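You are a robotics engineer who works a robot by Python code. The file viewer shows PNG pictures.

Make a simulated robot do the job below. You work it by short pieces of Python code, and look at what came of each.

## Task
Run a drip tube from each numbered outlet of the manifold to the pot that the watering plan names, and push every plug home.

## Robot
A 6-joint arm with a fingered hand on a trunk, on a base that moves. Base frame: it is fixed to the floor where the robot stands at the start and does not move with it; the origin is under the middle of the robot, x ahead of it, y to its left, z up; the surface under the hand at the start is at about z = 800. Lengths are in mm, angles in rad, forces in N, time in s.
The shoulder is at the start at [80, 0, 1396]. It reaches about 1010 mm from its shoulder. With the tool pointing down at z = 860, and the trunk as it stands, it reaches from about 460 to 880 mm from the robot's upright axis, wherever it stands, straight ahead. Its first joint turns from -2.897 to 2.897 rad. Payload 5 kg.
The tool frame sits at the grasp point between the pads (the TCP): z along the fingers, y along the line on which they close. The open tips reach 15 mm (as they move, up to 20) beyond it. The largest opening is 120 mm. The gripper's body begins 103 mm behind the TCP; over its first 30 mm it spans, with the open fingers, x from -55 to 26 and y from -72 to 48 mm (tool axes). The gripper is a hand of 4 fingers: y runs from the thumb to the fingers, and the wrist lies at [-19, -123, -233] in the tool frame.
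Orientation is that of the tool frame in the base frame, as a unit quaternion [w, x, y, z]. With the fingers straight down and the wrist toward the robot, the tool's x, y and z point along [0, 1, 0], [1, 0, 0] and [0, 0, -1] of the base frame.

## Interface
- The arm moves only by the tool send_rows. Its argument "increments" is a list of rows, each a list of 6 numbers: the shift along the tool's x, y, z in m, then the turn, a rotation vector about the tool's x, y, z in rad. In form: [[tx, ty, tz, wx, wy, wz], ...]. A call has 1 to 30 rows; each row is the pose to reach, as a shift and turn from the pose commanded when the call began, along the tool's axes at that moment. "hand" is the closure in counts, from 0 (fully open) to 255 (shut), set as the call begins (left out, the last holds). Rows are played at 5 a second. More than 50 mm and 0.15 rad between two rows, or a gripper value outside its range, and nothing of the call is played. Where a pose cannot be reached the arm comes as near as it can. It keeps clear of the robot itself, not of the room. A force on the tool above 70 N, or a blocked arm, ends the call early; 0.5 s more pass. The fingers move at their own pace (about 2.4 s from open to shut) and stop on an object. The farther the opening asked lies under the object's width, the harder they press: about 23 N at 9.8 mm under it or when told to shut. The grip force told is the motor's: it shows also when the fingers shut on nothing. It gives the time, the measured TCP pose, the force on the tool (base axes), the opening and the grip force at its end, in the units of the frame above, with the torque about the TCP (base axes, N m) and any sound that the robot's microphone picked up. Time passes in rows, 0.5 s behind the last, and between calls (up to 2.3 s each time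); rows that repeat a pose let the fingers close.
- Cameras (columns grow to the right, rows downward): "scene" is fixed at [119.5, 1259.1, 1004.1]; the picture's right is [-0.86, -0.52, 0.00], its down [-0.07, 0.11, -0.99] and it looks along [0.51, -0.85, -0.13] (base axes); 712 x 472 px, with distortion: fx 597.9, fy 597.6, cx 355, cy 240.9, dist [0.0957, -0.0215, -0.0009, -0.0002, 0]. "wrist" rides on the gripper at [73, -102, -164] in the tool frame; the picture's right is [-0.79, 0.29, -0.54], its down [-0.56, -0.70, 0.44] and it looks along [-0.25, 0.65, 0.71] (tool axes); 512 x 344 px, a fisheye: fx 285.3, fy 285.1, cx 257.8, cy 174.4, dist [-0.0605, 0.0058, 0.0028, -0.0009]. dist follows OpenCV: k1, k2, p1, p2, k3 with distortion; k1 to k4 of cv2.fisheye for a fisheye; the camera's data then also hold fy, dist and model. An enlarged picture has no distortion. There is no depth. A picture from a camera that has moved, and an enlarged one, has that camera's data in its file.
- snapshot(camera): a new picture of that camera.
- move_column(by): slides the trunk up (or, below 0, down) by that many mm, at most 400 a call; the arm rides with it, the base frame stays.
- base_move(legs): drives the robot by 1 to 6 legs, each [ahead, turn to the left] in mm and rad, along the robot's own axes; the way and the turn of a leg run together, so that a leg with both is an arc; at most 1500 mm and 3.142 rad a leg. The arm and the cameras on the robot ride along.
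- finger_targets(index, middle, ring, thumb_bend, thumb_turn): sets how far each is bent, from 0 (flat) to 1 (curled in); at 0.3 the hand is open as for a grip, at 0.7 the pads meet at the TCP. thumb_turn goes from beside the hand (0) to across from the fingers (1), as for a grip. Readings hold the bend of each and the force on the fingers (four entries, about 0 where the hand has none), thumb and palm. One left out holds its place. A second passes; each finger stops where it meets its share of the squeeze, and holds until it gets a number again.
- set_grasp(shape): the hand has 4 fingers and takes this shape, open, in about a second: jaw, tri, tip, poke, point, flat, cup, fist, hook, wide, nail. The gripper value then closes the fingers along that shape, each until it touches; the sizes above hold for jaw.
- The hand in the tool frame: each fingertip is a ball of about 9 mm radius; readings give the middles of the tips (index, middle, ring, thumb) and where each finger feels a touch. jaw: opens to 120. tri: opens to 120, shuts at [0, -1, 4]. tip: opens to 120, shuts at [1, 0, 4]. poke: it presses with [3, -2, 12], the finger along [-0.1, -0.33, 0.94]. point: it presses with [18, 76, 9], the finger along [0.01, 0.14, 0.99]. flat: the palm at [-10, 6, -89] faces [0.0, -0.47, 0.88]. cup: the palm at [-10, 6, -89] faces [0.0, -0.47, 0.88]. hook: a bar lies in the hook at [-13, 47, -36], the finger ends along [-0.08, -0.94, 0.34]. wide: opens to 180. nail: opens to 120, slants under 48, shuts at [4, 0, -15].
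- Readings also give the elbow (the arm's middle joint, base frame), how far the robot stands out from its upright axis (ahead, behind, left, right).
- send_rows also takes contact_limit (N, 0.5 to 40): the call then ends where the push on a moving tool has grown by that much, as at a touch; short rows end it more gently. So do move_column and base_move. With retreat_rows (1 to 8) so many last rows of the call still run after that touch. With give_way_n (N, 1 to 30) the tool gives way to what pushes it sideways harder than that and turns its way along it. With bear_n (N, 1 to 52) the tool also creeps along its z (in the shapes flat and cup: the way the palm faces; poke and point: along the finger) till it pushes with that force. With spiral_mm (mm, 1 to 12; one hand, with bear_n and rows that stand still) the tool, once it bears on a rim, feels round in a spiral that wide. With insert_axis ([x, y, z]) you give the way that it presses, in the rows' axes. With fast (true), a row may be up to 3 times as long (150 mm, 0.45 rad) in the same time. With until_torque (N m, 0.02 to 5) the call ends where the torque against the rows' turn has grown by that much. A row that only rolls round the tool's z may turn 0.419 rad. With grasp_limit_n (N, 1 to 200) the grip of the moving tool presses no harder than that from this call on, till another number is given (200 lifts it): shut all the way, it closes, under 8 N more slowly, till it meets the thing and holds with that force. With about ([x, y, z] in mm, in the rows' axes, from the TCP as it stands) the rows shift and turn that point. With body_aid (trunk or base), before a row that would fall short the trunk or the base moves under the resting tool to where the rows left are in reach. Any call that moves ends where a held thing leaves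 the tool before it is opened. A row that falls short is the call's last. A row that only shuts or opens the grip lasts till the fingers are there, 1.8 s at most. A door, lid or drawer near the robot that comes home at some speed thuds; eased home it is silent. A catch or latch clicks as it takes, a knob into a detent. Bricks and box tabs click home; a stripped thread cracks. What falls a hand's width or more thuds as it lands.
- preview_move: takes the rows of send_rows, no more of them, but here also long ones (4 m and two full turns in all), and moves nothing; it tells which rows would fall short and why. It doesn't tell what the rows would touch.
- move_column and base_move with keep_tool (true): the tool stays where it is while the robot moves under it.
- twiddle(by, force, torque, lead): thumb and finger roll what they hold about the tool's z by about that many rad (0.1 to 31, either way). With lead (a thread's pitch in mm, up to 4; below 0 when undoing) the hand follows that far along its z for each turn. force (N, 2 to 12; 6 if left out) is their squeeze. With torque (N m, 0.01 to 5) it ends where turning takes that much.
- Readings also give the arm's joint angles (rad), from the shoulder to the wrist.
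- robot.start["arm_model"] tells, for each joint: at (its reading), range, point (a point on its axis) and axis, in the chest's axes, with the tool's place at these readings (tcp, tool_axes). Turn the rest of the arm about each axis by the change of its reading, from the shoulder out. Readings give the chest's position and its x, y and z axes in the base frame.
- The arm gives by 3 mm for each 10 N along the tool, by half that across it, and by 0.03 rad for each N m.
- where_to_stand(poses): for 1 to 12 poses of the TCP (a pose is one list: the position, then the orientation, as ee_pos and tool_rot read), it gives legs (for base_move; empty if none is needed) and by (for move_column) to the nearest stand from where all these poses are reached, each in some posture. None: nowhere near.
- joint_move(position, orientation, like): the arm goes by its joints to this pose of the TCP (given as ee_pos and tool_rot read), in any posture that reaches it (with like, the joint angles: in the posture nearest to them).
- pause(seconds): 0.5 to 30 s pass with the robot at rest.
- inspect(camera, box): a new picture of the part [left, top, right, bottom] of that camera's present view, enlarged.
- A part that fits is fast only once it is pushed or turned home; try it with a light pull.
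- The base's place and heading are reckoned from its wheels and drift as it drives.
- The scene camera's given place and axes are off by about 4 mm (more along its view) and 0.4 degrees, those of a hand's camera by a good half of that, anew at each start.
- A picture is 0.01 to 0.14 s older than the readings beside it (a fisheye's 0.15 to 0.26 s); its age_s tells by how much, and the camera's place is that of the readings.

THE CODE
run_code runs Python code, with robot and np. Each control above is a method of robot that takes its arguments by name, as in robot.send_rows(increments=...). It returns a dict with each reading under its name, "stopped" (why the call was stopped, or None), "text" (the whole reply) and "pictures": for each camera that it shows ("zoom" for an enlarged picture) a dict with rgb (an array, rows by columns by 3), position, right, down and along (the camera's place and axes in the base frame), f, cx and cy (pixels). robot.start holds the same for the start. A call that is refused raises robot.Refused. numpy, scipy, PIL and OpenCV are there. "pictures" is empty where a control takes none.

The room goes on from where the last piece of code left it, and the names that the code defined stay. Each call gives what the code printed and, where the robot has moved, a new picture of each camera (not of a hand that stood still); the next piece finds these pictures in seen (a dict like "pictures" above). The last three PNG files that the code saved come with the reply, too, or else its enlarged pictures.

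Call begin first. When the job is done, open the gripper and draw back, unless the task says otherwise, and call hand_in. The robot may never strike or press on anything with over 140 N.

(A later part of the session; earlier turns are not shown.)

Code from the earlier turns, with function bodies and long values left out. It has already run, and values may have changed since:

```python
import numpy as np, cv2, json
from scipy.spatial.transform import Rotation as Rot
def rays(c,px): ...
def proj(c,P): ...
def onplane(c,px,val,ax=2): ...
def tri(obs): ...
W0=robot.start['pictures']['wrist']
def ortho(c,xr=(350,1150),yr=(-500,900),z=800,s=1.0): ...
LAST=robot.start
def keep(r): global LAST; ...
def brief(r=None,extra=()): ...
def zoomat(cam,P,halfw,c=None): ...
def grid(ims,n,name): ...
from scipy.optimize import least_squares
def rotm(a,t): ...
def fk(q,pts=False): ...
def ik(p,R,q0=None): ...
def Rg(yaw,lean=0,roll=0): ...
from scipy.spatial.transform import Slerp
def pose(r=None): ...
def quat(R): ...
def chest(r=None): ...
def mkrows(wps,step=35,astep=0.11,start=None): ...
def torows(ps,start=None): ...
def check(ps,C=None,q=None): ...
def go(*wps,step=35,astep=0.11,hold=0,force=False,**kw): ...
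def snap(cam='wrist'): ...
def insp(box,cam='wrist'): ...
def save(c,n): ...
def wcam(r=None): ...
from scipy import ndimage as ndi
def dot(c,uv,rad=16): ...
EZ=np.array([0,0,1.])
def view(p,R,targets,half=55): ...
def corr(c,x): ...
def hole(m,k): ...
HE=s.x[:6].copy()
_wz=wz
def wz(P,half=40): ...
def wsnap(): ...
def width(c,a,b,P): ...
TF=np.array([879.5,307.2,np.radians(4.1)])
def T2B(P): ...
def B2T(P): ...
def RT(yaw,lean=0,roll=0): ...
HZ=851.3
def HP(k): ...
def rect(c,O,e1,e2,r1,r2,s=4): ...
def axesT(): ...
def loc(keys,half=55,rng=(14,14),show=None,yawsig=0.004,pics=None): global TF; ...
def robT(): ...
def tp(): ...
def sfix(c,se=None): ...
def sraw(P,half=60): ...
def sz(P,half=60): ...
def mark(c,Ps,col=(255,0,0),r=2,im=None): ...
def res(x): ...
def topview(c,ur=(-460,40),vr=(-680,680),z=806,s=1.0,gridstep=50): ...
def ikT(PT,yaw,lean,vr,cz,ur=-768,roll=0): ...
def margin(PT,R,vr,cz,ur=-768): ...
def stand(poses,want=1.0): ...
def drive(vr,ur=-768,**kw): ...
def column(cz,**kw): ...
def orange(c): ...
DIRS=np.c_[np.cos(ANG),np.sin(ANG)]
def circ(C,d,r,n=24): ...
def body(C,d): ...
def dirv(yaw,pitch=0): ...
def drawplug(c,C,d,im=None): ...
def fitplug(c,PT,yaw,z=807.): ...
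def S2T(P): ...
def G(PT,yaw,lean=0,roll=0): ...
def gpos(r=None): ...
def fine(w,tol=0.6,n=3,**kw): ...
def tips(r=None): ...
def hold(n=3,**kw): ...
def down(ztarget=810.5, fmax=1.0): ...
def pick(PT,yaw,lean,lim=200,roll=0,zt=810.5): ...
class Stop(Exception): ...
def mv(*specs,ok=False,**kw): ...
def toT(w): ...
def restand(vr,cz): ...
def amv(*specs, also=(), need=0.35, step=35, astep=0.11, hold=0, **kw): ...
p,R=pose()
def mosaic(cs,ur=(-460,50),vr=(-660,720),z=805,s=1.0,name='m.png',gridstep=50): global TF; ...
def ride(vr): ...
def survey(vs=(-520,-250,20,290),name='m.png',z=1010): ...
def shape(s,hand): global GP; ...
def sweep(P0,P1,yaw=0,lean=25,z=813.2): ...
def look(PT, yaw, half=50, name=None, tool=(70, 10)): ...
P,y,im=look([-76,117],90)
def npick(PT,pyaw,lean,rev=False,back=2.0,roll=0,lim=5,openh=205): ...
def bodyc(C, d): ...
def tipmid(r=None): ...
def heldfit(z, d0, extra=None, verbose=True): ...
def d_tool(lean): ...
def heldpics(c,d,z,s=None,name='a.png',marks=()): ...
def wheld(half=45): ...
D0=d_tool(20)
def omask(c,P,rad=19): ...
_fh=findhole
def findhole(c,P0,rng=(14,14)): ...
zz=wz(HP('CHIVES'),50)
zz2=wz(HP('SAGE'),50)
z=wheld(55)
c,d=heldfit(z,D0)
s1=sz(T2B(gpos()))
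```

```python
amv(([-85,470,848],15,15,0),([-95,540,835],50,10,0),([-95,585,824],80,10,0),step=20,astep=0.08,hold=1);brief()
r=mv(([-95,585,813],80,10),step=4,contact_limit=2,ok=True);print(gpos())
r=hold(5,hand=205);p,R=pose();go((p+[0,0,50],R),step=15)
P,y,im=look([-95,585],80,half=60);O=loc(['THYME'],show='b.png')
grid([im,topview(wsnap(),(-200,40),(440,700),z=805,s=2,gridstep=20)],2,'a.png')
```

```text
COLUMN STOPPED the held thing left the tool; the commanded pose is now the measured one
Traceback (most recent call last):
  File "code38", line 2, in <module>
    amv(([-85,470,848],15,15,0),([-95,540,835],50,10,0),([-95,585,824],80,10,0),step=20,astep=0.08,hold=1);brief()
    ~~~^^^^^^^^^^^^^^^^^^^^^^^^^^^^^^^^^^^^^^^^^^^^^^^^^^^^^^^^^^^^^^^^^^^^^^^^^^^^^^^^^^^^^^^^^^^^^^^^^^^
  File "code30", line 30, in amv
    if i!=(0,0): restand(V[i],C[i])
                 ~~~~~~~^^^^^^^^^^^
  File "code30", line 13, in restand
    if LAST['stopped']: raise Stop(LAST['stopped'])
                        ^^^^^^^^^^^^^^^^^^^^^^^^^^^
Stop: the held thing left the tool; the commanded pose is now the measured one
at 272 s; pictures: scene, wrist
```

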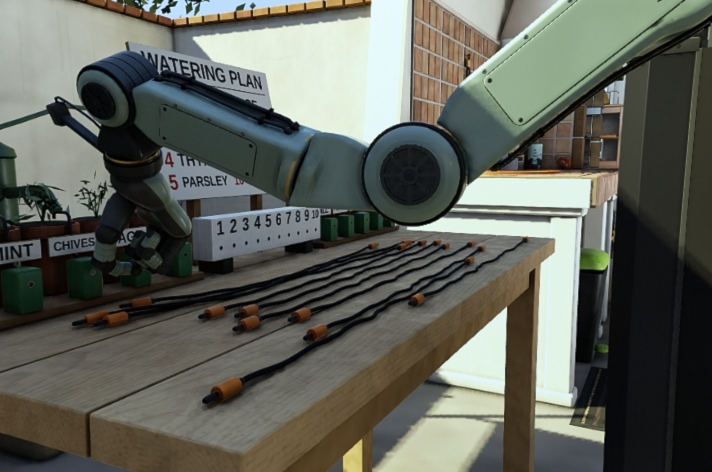

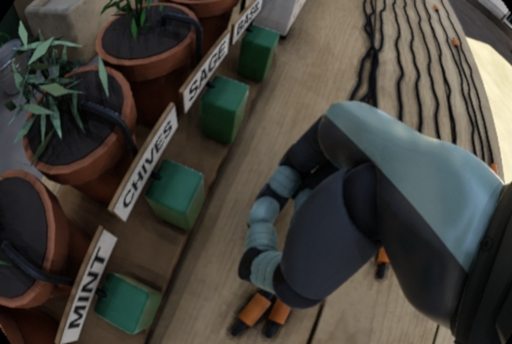

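```python
amv(([-90,442,890],20,15,0),([-110,430,890],75,0,0),hold=1)
shape('tip',250)
amv(([-120,430,900],75,0,0),hold=3)
O=loc(['MINT'],half=50)
def tv(ur,vr,s=3,name='a.png',z=805):
    im=topview(wsnap(),ur,vr,z=z,s=s,gridstep=20)
    if name: save(im,name)
    return im
tv((-220,30),(330,660))
save(sz(T2B([-80,400,810]),110),'b.png')
```

```text
stand [-764.1   276.28   -0.05] 1300.0
loc ['MINT'] shift [-0.28 -0.89] yaw 4.24 maxres 0.0
at 287 s; pictures: scene, wrist, a.png, b.png
```

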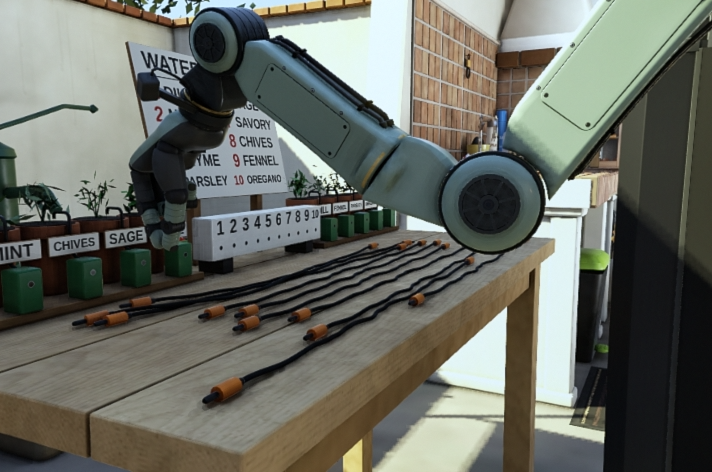

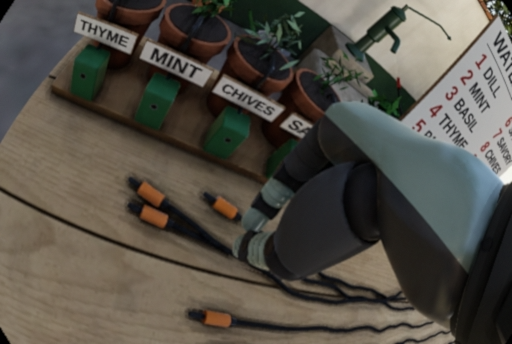

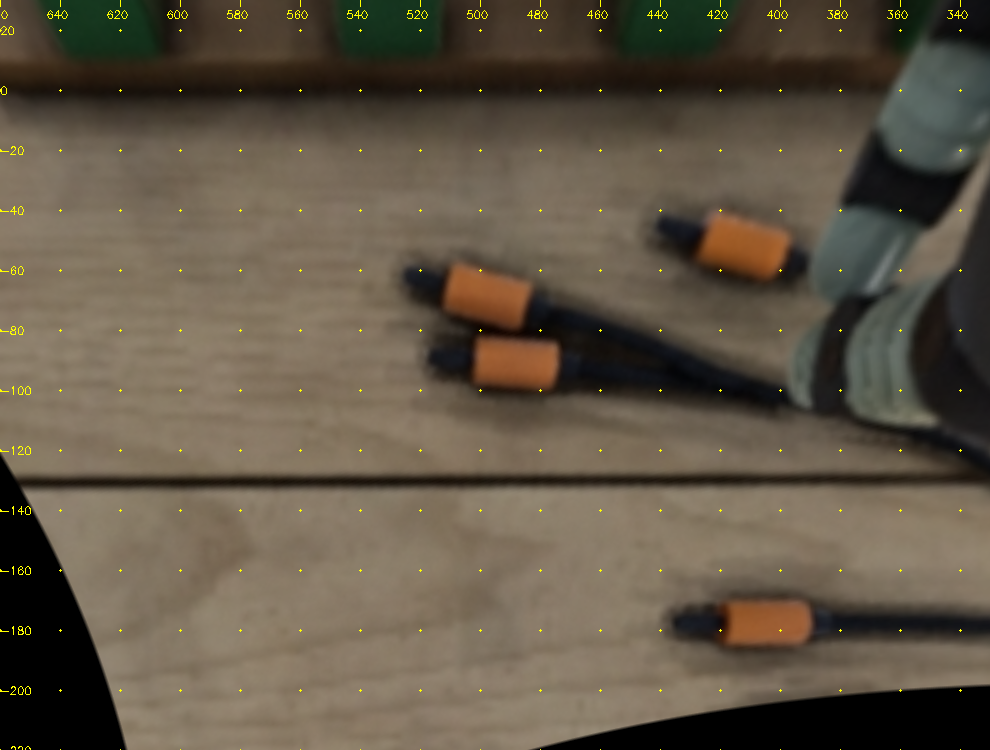

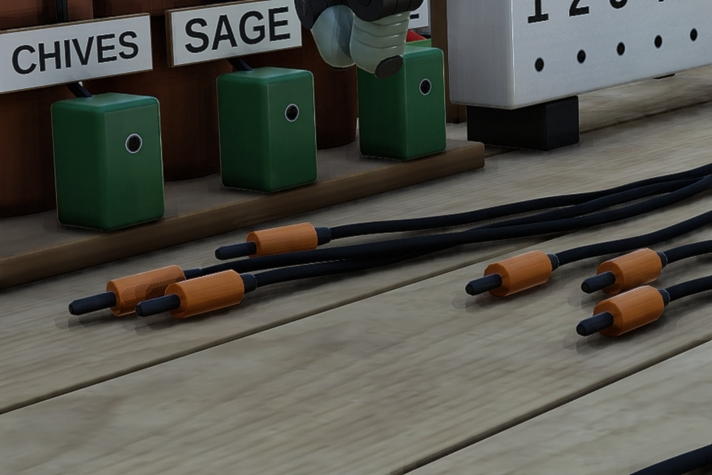

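```python
amv(([-90,487,870],0,20),([-81,487,835],0,20),also=[([-140,487,812],0,20)],hold=2);fine(G([-81,487,835],0,20))
r=mv(([-81,487,814],0,20),step=2,contact_limit=3,ok=True);print(gpos(),r['force'])
ax=[float(a) for a in pose()[1].T@-EZ]
r=hold(8,bear_n=2,insert_axis=ax);print(gpos(),r['force'])
p,R=pose();eu,ev=axesT()
s1=sz(T2B(gpos()))
if gpos()[2]<816:
    r=go((p+[0,0,1.5]-5*eu,R),(p+[0,0,1.5]-45*eu,R),step=5,contact_limit=6)
else:
    r=go((p-40*eu,R),step=3,bear_n=2,insert_axis=ax)
print(gpos(),r['force'])
p,R=pose();go((p+[0,0,50],R),step=15)
amv(([-120,430,900],75,0,0),hold=3);tv((-220,30),(330,660));save(s1,'b.png')
```

```text
STOPPED stopped in row 8: the force on the tool changed by as much as was asked; the commanded pose now lies on the row's line, as far along as the tool got
[-80.37 487.18 821.58] [0.4, 0.5, -0.5]
[-79.16 487.39 817.88] [0.8, 0.0, 2.5]
[-120.2   488.32  815.48] [0.7, 0.6, 1.8]
at 303 s; pictures: scene, wrist, a.png, b.png
```

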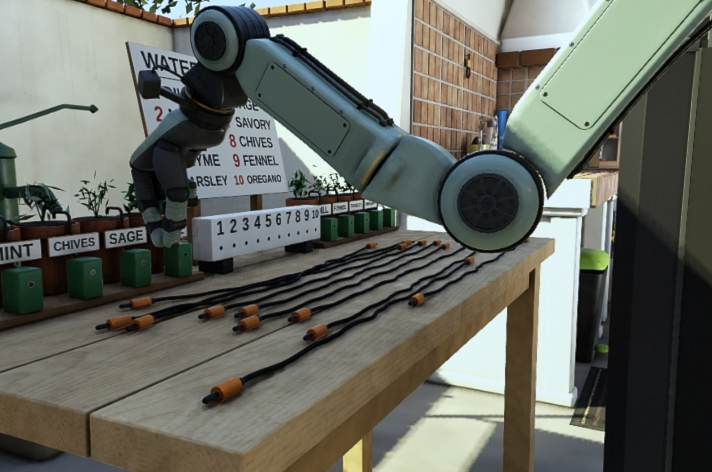

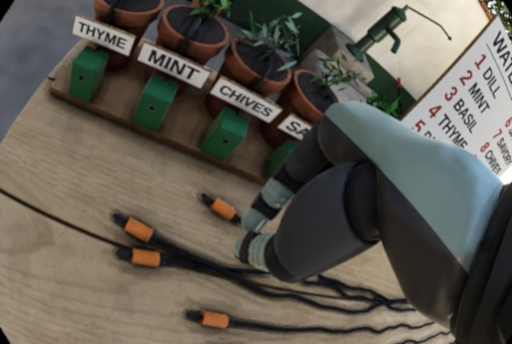

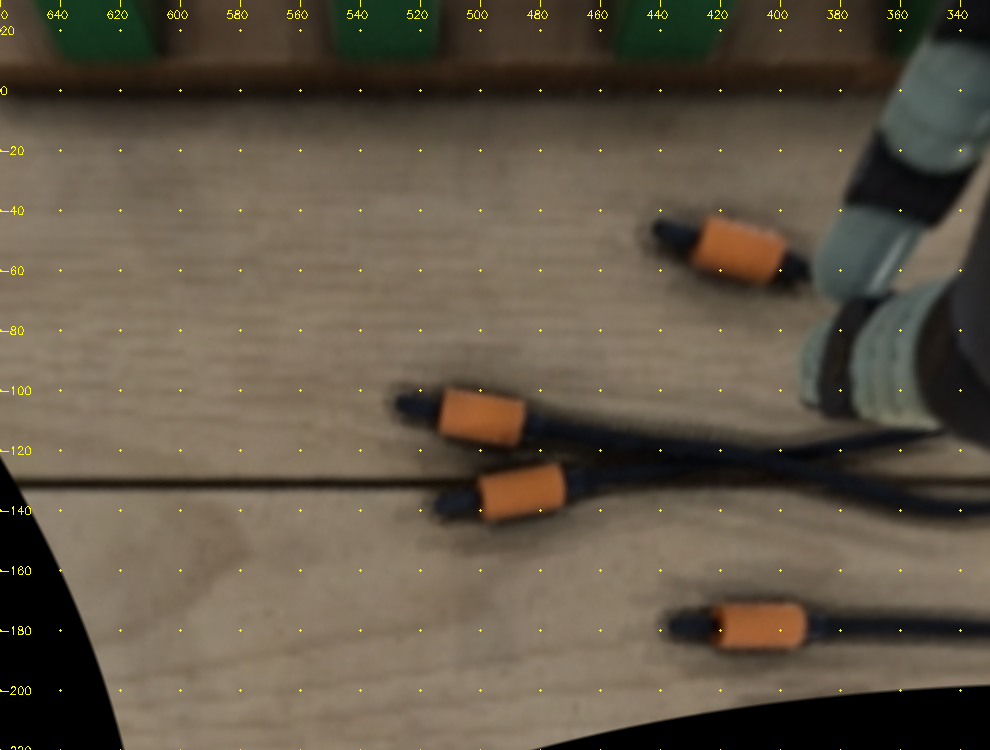

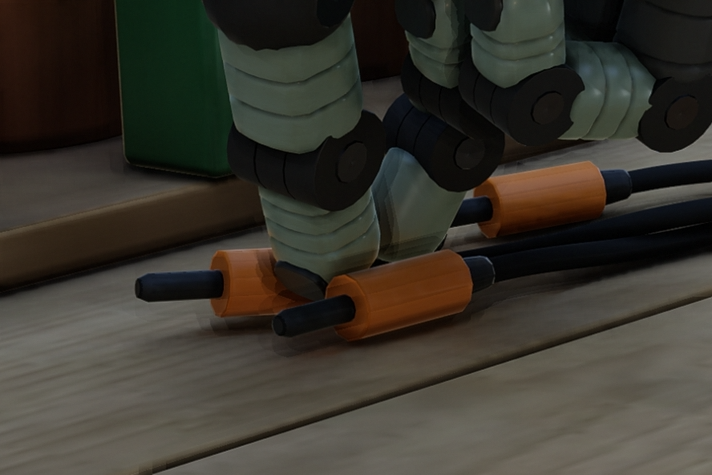

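```python
def drag(P0,path,yaw=0,lean=15,f=1.5):
    amv(([P0[0],P0[1],870],yaw,lean),([P0[0],P0[1],838],yaw,lean),also=[([*P,820],yaw,lean) for P in [P0]+path],hold=2);fine(G([*P0,838],yaw,lean))
    r=mv(([*P0,827],yaw,lean),step=4,contact_limit=3,ok=True)
    ax=[float(a) for a in pose()[1].T@-EZ]
    r=hold(10,bear_n=f,insert_axis=ax);print('on',gpos(),r['mean force'])
    p,R=pose()
    r=go(*[(p+T2B([*P,0])-T2B([*P0,0]),R) for P in path],step=5,bear_n=f,insert_axis=ax);print('end',gpos(),r['force'])
    p,R=pose();go((p+[0,0,45],R),step=15)
drag((-108,499),[(-100,540),(-88,570)])
P,y,im=look([-88,570],80,half=60)
grid([im,tv((-220,30),(400,660),s=2,name=None)],2,'a.png')
```

```text
on [-109.13  499.02  823.57] [0.15, -0.12, 0.65]
end [-89.38 569.25 823.76] [0.4, -0.5, 0.5]
STOPPED stopped in row 3: the held thing left the tool; the commanded pose is now the measured one
plug [-89.46 572.11 807.  ] yaw 80.9 rms 0.25
at 319 s; pictures: scene, wrist, a.png
```

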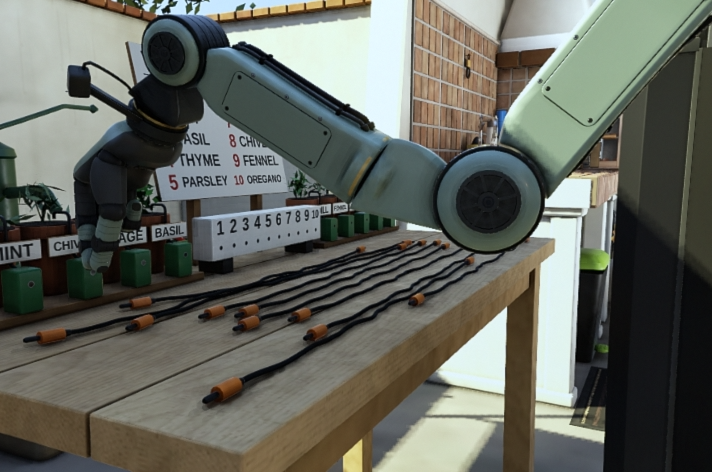

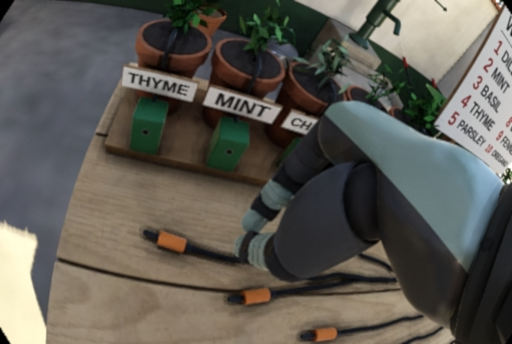

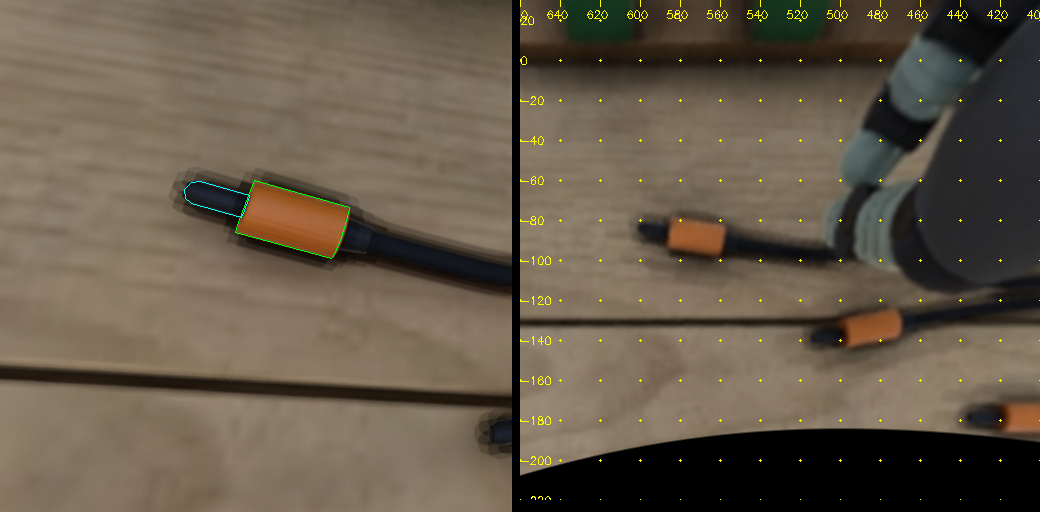

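```python
def npos(PT,pyaw,lean,rev=False,back=0,roll=0,openh=205):
    if LAST['shape']!='nail' or abs(LAST['opening']-23)>2.5: shape('nail',openh)
    yaw=pyaw+180 if rev else pyaw;lean=-abs(lean) if rev else lean
    yaw=(yaw+90)%360-90
    Q=np.array(PT[:2])-back*dirv(np.radians(pyaw))[:2]
    amv(([*Q,865],yaw,lean,roll),([*Q,832],yaw,lean,roll),also=[([*Q,810],yaw,lean,roll)],hold=2);fine(G([*Q,832],yaw,lean,roll),0.8)
    p,R=pose();r=go((p-[0,0,gpos()[2]-815],R),step=5,contact_limit=4)
    if r['stopped']: raise Stop('early touch %s'%gpos())
def vdown(): return [float(a) for a in pose()[1].T@-EZ]
IMS=[]
def st(tag,fit=True,pic=True):
    r=LAST;print(tag,'open',r['opening'],'grip',r['grip_force'],'ff',r['finger forces'][0],r['finger forces'][4],'F',r.get('mean force'),'tips z',tips()[:,2],r['fingertips'][0],r['fingertips'][3])
    if fit:
        z=wheld();c,d=heldfit(z,D0);p,R=pose()
    if pic:
        s=sz(T2B(gpos()),59);im=drawplug(s,p+R@c,R@d) if fit else s['rgb']
        u,v=proj(s,T2B(gpos()))[0].astype(int);u=np.clip(u,230,712-230);v=np.clip(v,130,475-130);IMS.append(im[v-130:v+130,u-230:u+230])
D0=d_tool(0)
npos(P,y,0)
hold(10,bear_n=3,insert_axis=vdown());st('bear',False)
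hold(10,bear_n=3,insert_axis=vdown(),hand=255,grasp_limit_n=5);st('shut')
p,R=pose();go((p+[0,0,6],R),step=8,hold=2);st('lift')
hold(4,hand=255,grasp_limit_n=12);st('12')
hold(5,hand=255,grasp_limit_n=200);st('full')
keep(robot.pause(seconds=8));st('later')
grid(IMS,3,'a.png')
```

```text
bear open 23.4 grip 0.0 ff 3.6 0.1 F [-0.21, -0.12, 1.82] tips z [808.6  810.61] [4.3, 21.7, -14.3] [2.7, -21.7, -16.5]
shut open 9.7 grip 5.2 ff 6.4 4.0 F [0.53, -0.48, 2.88] tips z [807.88 809.91] [5.2, 13.6, -14.8] [2.2, -16.2, -17.0]
held: centre-tips [-0.33  0.64  1.19] ahead -0.4 yaw -4.0 pitch -1.9 cost 6.7
lift open 9.2 grip 5.0 ff 3.7 3.6 F [-0.15, -0.14, 0.21] tips z [812.74 814.85] [5.2, 13.6, -14.8] [2.2, -16.2, -17.0]
held: centre-tips [-0.67 -0.47  1.92] ahead -0.7 yaw -2.3 pitch -0.2 cost 6.0
12 open 8.1 grip 12.2 ff 9.9 9.8 F [-0.13, -0.04, -0.27] tips z [812.43 814.96] [5.2, 11.9, -14.5] [3.4, -15.2, -17.1]
held: centre-tips [-1.14 -0.59  1.47] ahead -1.1 yaw -1.1 pitch 0.3 cost 6.4
full open 7.1 grip 23.3 ff 20.3 19.8 F [-0.08, 0.01, -0.04] tips z [813.43 814.96] [4.7, 10.2, -15.5] [3.4, -15.2, -17.1]
held: centre-tips [-0.75 -0.05  1.52] ahead -0.7 yaw -2.5 pitch -0.3 cost 6.1
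later open 7.1 grip 22.9 ff 20.0 19.6 F [-0.04, 0.03, -0.21] tips z [813.33 814.86] [4.7, 10.2, -15.5] [3.4, -15.2, -17.1]
held: centre-tips [-0.76  0.06  1.63] ahead -0.8 yaw -2.9 pitch -0.5 cost 6.2
at 342 s; pictures: scene, wrist, a.png
```

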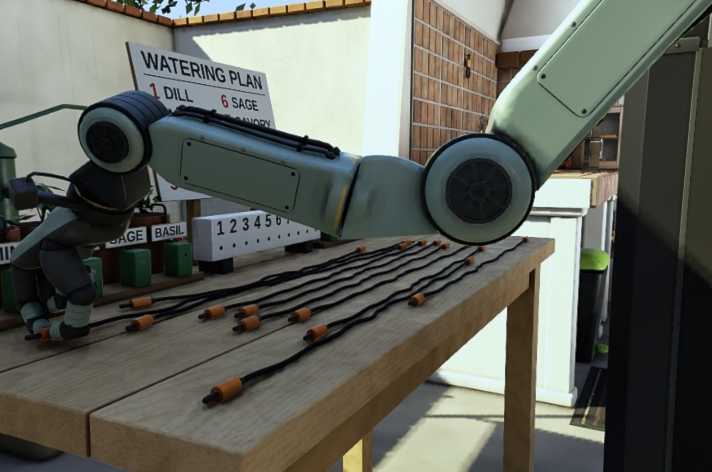

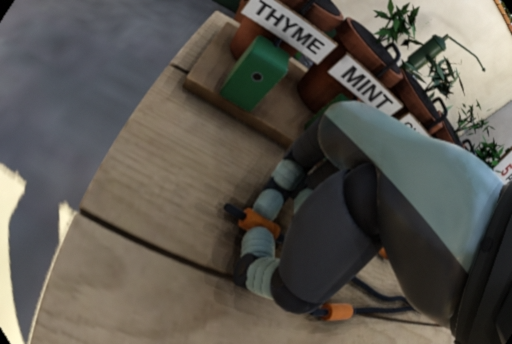

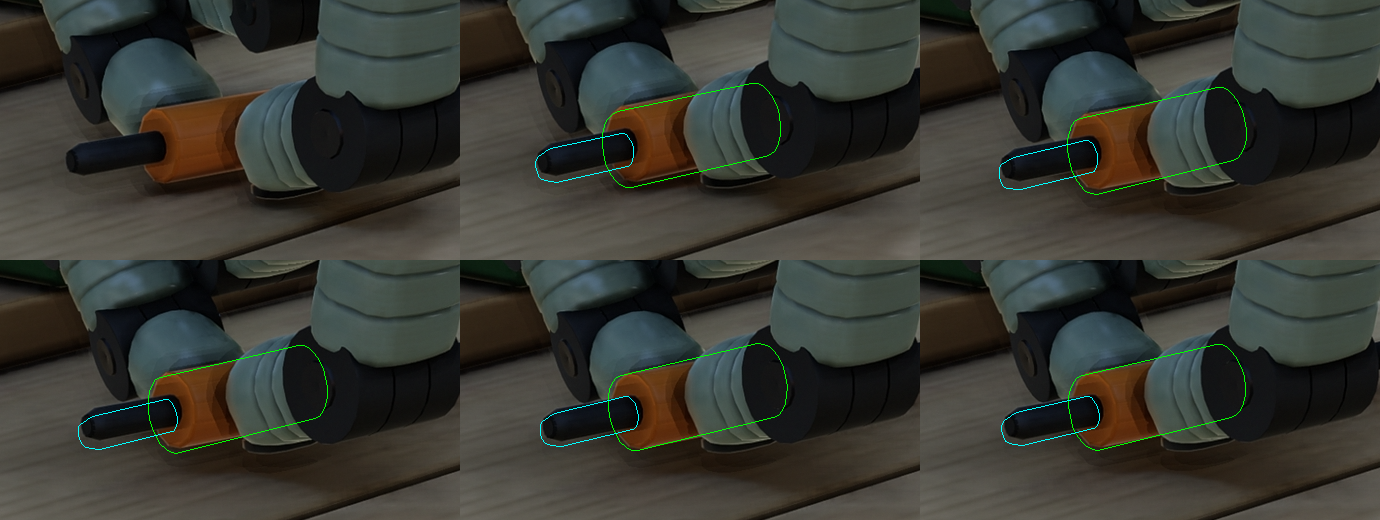

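```python
def tyaw():
    R=toT(pose())[1];y=R[:,1];return np.degrees(np.arctan2(y[0],-y[1]))
def pivot(lean,zc=810.3,fz=1.2):
    # lean the hand about the pinch; the plug stays on the table
    p,R=pose();g=p+R@tipmid();yaw=tyaw();R1=RT(yaw,lean)
    n=int(np.ceil(np.linalg.norm(Rot.from_matrix(R1@R.T).as_rotvec())/0.06));sl=Slerp([0,1],Rot.from_matrix([R,R1]))
    g1=g.copy();g1[2]=zc
    w=[(g1-R@tipmid(),R)]+[(g1-sl(i/n).as_matrix()@tipmid(),sl(i/n).as_matrix()) for i in range(1,n+1)]
    r=go(*w,hold=2);print('pivot',tips()[:,2],r['mean force'])
    if r['stopped']: raise Stop(r['stopped'])
IMS=[]
hold(4,hand=255,grasp_limit_n=6);st('6N')
pivot(26);D0=d_tool(24);st('pivoted')
hold(4,hand=255,grasp_limit_n=12);hold(5,hand=255,grasp_limit_n=200);st('full')
p,R=pose();go((p+[0,0,8],R),step=8,hold=2);st('lift')
p,R=pose();go((p+[0,0,32],R),step=8,hold=2);st('up')
keep(robot.pause(seconds=6));st('later')
grid(IMS,3,'a.png')
```

```text
6N open 6.4 grip 6.9 ff 7.4 7.4 F [-0.16, -0.37, -0.24] tips z [813.33 814.35] [4.7, 10.2, -15.5] [3.9, -16.2, -16.6]
held: centre-tips [-0.06 -0.02  1.88] ahead -0.1 yaw 2.1 pitch -1.5 cost 6.1
pivot [810.62 812.04] [-1.07, -0.41, 3.17]
pivoted open 6.9 grip 5.7 ff 7.2 8.5 F [-1.07, -0.41, 3.17] tips z [810.62 812.04] [4.0, 12.1, -14.8] [3.9, -16.2, -16.6]
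held: centre-tips [-0.17  0.54  1.62] ahead 0.3 yaw -1.2 pitch -6.7 cost 2.7
full open 6.6 grip 23.1 ff 20.5 21.3 F [-0.57, -0.28, 2.65] tips z [811.24 812.4 ] [5.9, 10.3, -14.8] [3.9, -15.1, -17.2]
held: centre-tips [0.37 0.43 1.89] ahead 0.9 yaw -3.7 pitch -6.9 cost 5.5
lift open 6.2 grip 22.6 ff 20.2 19.9 F [0.4, 0.01, -0.11] tips z [817.71 818.18] [5.9, 10.3, -14.8] [3.0, -14.8, -16.8]
held: centre-tips [-2.71  0.16  1.77] ahead -2.2 yaw -5.5 pitch -9.2 cost 5.1
up open 6.2 grip 23.0 ff 20.1 20.0 F [0.2, -0.04, 0.1] tips z [850.31 850.78] [5.9, 10.3, -14.8] [3.0, -14.8, -16.8]
held: centre-tips [-1.47 -0.52  2.47] ahead -0.8 yaw -4.7 pitch -9.7 cost 7.6
later open 5.7 grip 23.0 ff 20.5 20.5 F [-0.09, -0.18, -0.15] tips z [850.13 850.1 ] [5.9, 10.3, -14.8] [4.0, -14.6, -15.8]
held: centre-tips [-1.65 -0.49  2.3 ] ahead -1.0 yaw -3.3 pitch -10.7 cost 7.5
at 356 s; pictures: scene, wrist, a.png
```

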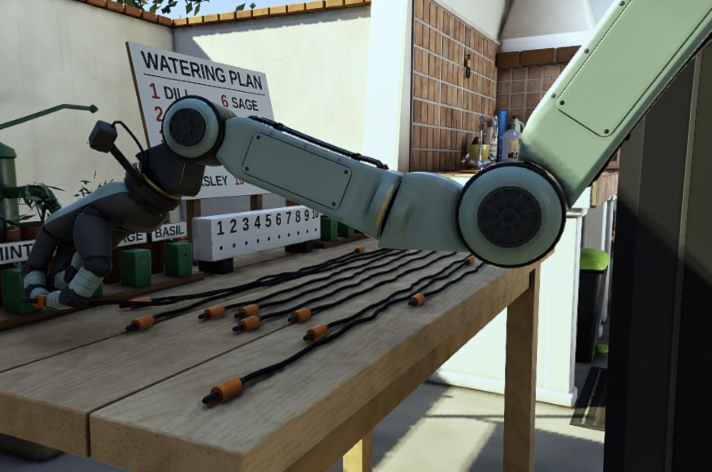

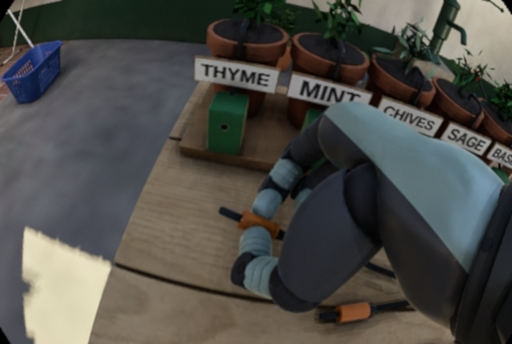

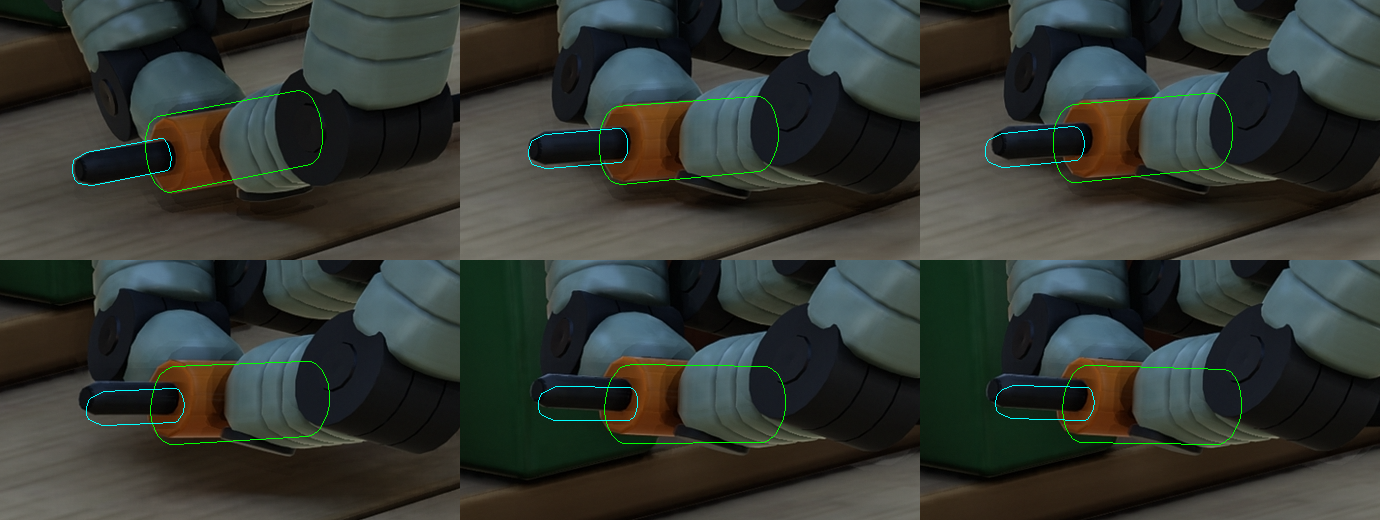

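```python
_p0,_R0=pose(robot.start)
_Mc=_R0.T@np.array([W0['right'],W0['down'],W0['along']]).T;_pc=_R0.T@(W0['position']-_p0)
def campose(z):
    M=np.array([z['right'],z['down'],z['along']]).T;U,_,Vt=np.linalg.svd(M@_Mc.T);R=U@Vt
    return np.array(z['position'])-R@_pc,R
def wz(P,half=40):
    z0=_wz(P,half);z=corr(z0,HE);z['pose']=campose(z0);return z
def supp(c,P,rad=19,multi=False):
    if multi:
        m=orange(c);uv=proj(c,P)[0];sc=c['f']/np.linalg.norm(P-c['position'])
        yy,xx=np.mgrid[:m.shape[0],:m.shape[1]];m=ndi.binary_opening(m&multi(xx,yy),iterations=1)
    else: m,sc=omask(c,P,rad)
    if m is None or m.sum()<20*sc*sc: return None,sc
    return (np.argwhere(m)[:,::-1]@DIRS.T).max(0)+0.3,sc
def onesided(r): return np.where(r>0,np.sqrt(np.log1p(r*r)),np.where(r>-3,r,-np.sqrt(np.abs(6*r)-9+0j).real))
def jointfit(z,d0,s=None,holes=(),sig=0.09,verbose=True):
    p,R=z['pose'];c0=tipmid()+[0,0,1.5]
    sup,sc=supp(z,p+R@c0,21)
    e1=np.array([0,1.,0]);d0=np.array([d0[0],0,d0[2]]);d0/=np.linalg.norm(d0);e2=np.cross(d0,e1)*np.sign(d0[0])
    def un(x):
        d=d0+x[3]*e1+x[4]*e2;return x[:3],d/np.linalg.norm(d),x[5:8]
    ss=[None,1]
    def rs(x):
        c,d,dl=un(x);B=bodyc(p+R@c,R@d)
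        o=[0.6*onesided(((proj(z,B)@DIRS.T).max(0)-sup)/sc/0.2)]
        off=c-c0;off=off-d*(off@d)
        o.append([off@e1/0.6,off@e2/1.2,x[3]/0.09,x[4]/sig,dl[0]/2,dl[1]/2,dl[2]/1.2])
        if ss[0] is not None: o.append(0.5*onesided(((proj(s,B-dl)@DIRS.T).max(0)-ss[0])/ss[1]/0.3))
        for zz,k,uv in holes: o.append((proj(zz,HP(k)+dl)[0]-uv)*np.linalg.norm(HP(k)-zz['position'])/zz['f']/0.5/np.sqrt(len(holes)))
        return np.concatenate(o)
    xs=[1,1,1,.05,.05,1,1,1]
    q=least_squares(rs,np.r_[c0,0,0,0,0,0],x_scale=xs)
    if s is not None:
        c,d,dl=un(q.x);hull=cv2.convexHull(proj(s,bodyc(p+R@c,R@d)).astype(np.int32));mm=np.zeros(s['rgb'].shape[:2],np.uint8);cv2.fillConvexPoly(mm,hull,1)
        scs=s['f']/np.linalg.norm(p-s['position']);mm=ndi.distance_transform_edt(mm==0)<4*scs
        ss[0],ss[1]=supp(s,p+R@c,multi=lambda xx,yy:mm)
        if ss[0] is not None: q=least_squares(rs,q.x,x_scale=xs)
    c,d,dl=un(q.x);dT=rotm(EZ,-TF[2])@R@d
    if verbose: print('plug-tips',c-tipmid(),'ahead %.1f'%((c-tipmid())@d),'rel lean %.1f yaw %.1f'%(np.degrees(np.arcsin(d[2])),np.degrees(np.arcsin(d[1]))),'| world yaw %.1f pitch %.1f'%(np.degrees(np.arctan2(dT[1],dT[0])),np.degrees(np.arcsin(dT[2]))),'tipT',B2T(p+R@(c+29*d)-dl),'dl',dl,'cost %.1f'%q.cost,'scene' if ss[0] is not None else '')
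    return c,d,dl
def showfit(z,s,c,d,dl,k=None,name='a.png'):
    p,R=z['pose'];ims=[drawplug(z,p+R@c,R@d)]
    if k is not None: ims[0]=mark(z,[HP(k)+dl],im=ims[0])
    if s is not None:
        im=drawplug(s,p+R@c-dl,R@d);ims.append(mark(s,[HP(k)],im=im) if k is not None else im)
    if name: grid(ims,2,name)
    return ims
D0=d_tool(12)
amv(([-120,520,865],55,20,5),([-120,460,865],25,15,15),([-90,442,853],0,12,20),also=[([-12,442,853],0,12,20)],step=20,astep=0.08,hold=3);brief()
O=loc(['CHIVES'],half=50)
z=wheld();s1=sz(T2B(gpos()));c,d,dl=jointfit(z,D0,s1,O or ());showfit(z,s1,c,d,dl,'CHIVES');
```

```text
t 360.1 pos [752.1, 752.9, 839.3] q [-0.177, 0.98, 0.02, 0.094] F [0.6, 0.1, -0.6] T [0.0, 0.01, 0.01] open 5.7 grip 22.6 stop None
loc: no holes
plug-tips [-0.94  1.51  0.18] ahead -1.0 rel lean 9.5 yaw -4.1 | world yaw 3.6 pitch 3.5 tipT [-59.6  447.16 854.45] dl [-0.44 -0.57  0.22] cost 24.2 scene
at 360 s; pictures: scene, wrist, a.png
```

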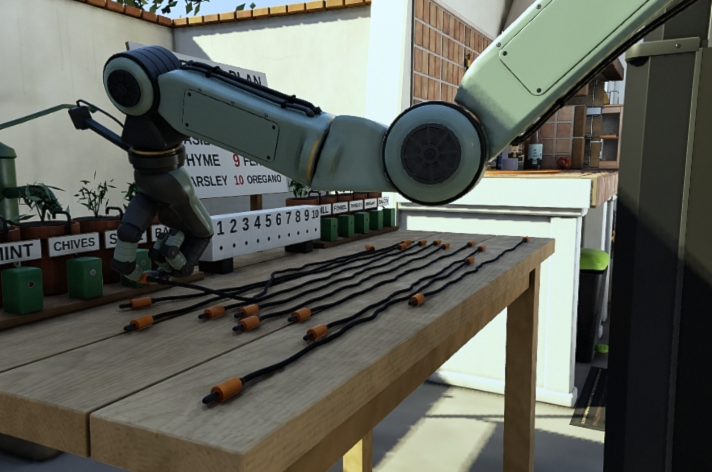

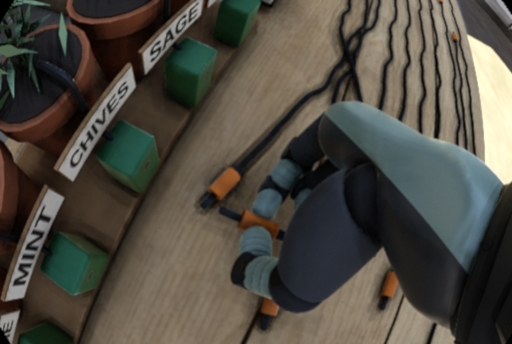

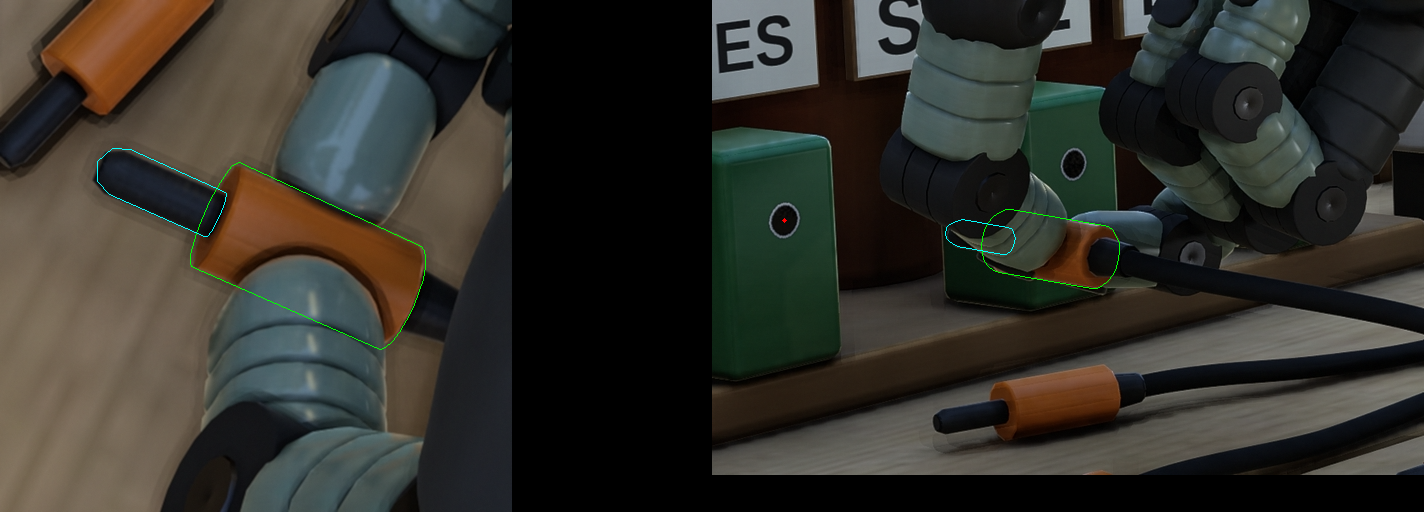

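```python
def _fh(c,P0,rng=(14,14)):
    eu,ev=axesT();s=4;pot=not(-190<B2T(P0)[1]<225)
    im,P,uv=rect(c,P0,-ev,-EZ,(-rng[0]-8,rng[0]+8),(-rng[1]-8,rng[1]+8),s);im=im.astype(np.float32)
    if pot: g=np.clip(100*(im[...,1]-im[...,0])/(im[...,1]+10),0,22)*3;ri,ro=4.6,6.4
    else: g=im.max(2);ri,ro=3.8,5.6
    H,W=c['rgb'].shape[:2];valid=(uv[...,0]>1)&(uv[...,0]<W-2)&(uv[...,1]>1)&(uv[...,1]<H-2)
    yy,xx=np.mgrid[-26:27,-26:27]/s;rr=np.hypot(xx,yy);an=np.arctan2(yy,xx)
    f=lambda m:cv2.filter2D(g,-1,(m/m.sum()).astype(np.float32))
    disk=f(rr<2.5)
    ring=np.min([f((rr>ri)&(rr<ro)&(np.cos(an-t)>0.9)) for t in np.arange(8)*np.pi/4],0)
    sc=(ring+8)/(disk+8);sc[~ndi.binary_erosion(valid,iterations=27)]=0
    j,i=np.unravel_index(sc.argmax(),sc.shape)
    if sc[j,i]<1.5: return None
    w=g[j-26:j+27,i-26:i+27];m=(w<(disk[j,i]+ring[j,i])/2)&(rr<6.3)
    lab,n=ndi.label(m);m=ndi.binary_fill_holes(lab==lab[26,26])
    if not 15<m.sum()/s/s<(72 if pot else 55): return None
    cy,cx=ndi.center_of_mass(m)
    Q=P[j,i]+(cx-26)/s*(-ev)+(cy-26)/s*(-EZ)
    return proj(c,Q)[0],sc[j,i]
def align(k,c,d,dl,u,frac=1.0,**kw):
    eu,ev=axesT();p,R=pose();w=R@d;ax=np.cross(w,eu)
    R1=Rot.from_rotvec(frac*ax/np.linalg.norm(ax)*np.arcsin(min(1,np.linalg.norm(ax)))).as_matrix()@R
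    tgt=(HP(k)+dl+u*eu-R1@(c+29*d),R1)
    r=go(tgt,step=8,astep=0.04,hold=2,**kw)
    if r['stopped']: raise Stop(r['stopped'])
    fine(tgt,0.5,2)
O=loc(['CHIVES'],half=50,show='b.png')
z=wheld();s1=sz(T2B(gpos()));c,d,dl=jointfit(z,d,s1,O or ())
align('CHIVES',c,d,dl,-8)
z=wheld(55);s1=sz(T2B(gpos()));c,d,dl=jointfit(z,d,s1,O or ());showfit(z,s1,c,d,dl,'CHIVES');
```

```text
loc ['CHIVES'] shift [-1.73  1.62] yaw 4.24 maxres 0.0
plug-tips [-0.9   1.41  0.11] ahead -1.0 rel lean 9.1 yaw -3.9 | world yaw 3.3 pitch 3.8 tipT [-58.   444.89 854.14] dl [-0.44 -0.14  0.81] cost 25.1 scene
plug-tips [-1.02  1.46  0.27] ahead -1.0 rel lean 10.6 yaw -3.0 | world yaw -0.5 pitch -2.0 tipT [ -8.94 441.94 851.68] dl [-0.13 -0.02  0.27] cost 30.1 scene
at 363 s; pictures: scene, wrist, b.png, a.png
```

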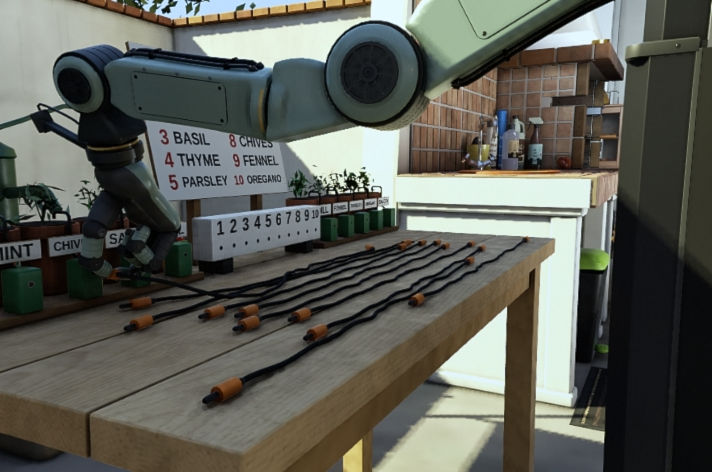

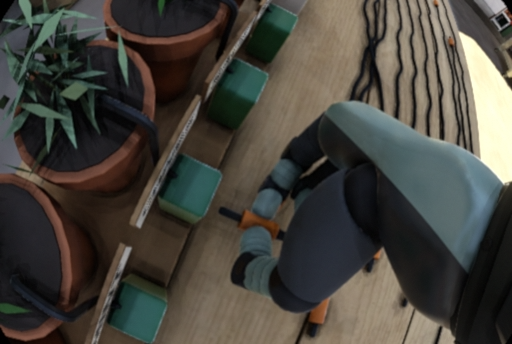

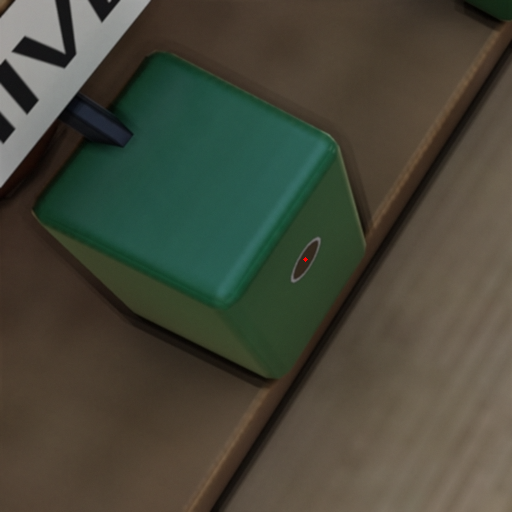

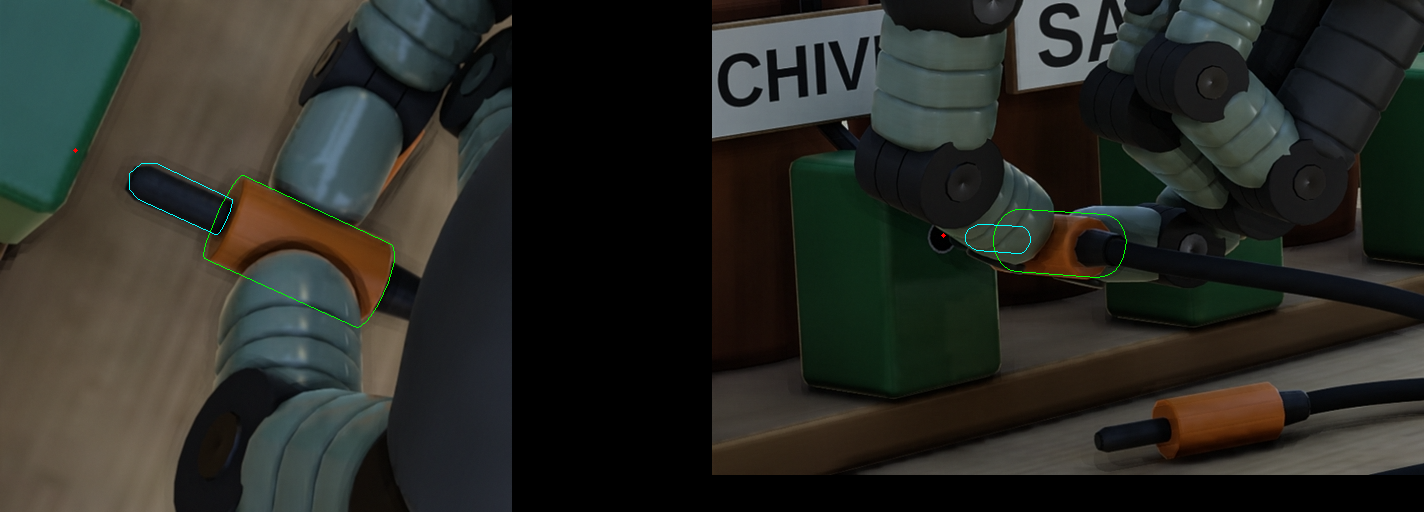

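```python
def FT(r=None):
    r=r or LAST;return rotm(EZ,-TF[2])@np.array(r.get('mean force') or r['force'])
def tipT(c,d,dl):
    p,R=pose();return B2T(p+R@(c+29*d)-dl)
def sound(r): return [l for l in r['text'].split('\n') if 'sound' in l or 'click' in l or 'hear' in l]
def stepu(du,n=3,**kw):
    p,R=pose();return go((p+du*axesT()[0],R),hold=n,force=True,**kw)
print(LAST['chest position'],LAST['joint angles'])
stepu(6)
for i in range(14):
    r=stepu(2);print(tipT(c,d,dl),FT(),r['opening'],r['grip_force'],sound(r),r['stopped'])
    if FT()[0]<-6 or r['stopped']: break
z=wheld(55);s1=sz(T2B(gpos()));c2,d2,dl2=jointfit(z,d,s1,O or ());showfit(z,s1,c2,d2,dl2,'CHIVES');
```

```text
[92.3, 528.5, 1299.8] [1.368, 0.929, 0.0, 0.78, -0.326, -1.684, 1.869]
[ -1.42 442.67 852.37] [ 0.25  0.24 -0.14] 5.7 23.0 [] None
[  0.35 442.13 852.45] [-0.35 -0.05 -0.61] 5.7 23.2 [] None
[  0.26 442.34 851.95] [-5.39 -0.31 -0.61] 5.7 23.3 [] None
[  3.03 441.77 850.84] [-8.84 -1.1  -0.16] 5.9 23.0 [] None
plug-tips [  0.85  -2.   -11.69] ahead -7.4 rel lean 44.7 yaw -5.2 | world yaw 15.6 pitch -32.8 tipT [ -3.49 448.53 850.81] dl [-0.02 -0.01 -0.  ] cost 280.7
at 368 s; pictures: scene, wrist, a.png
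```

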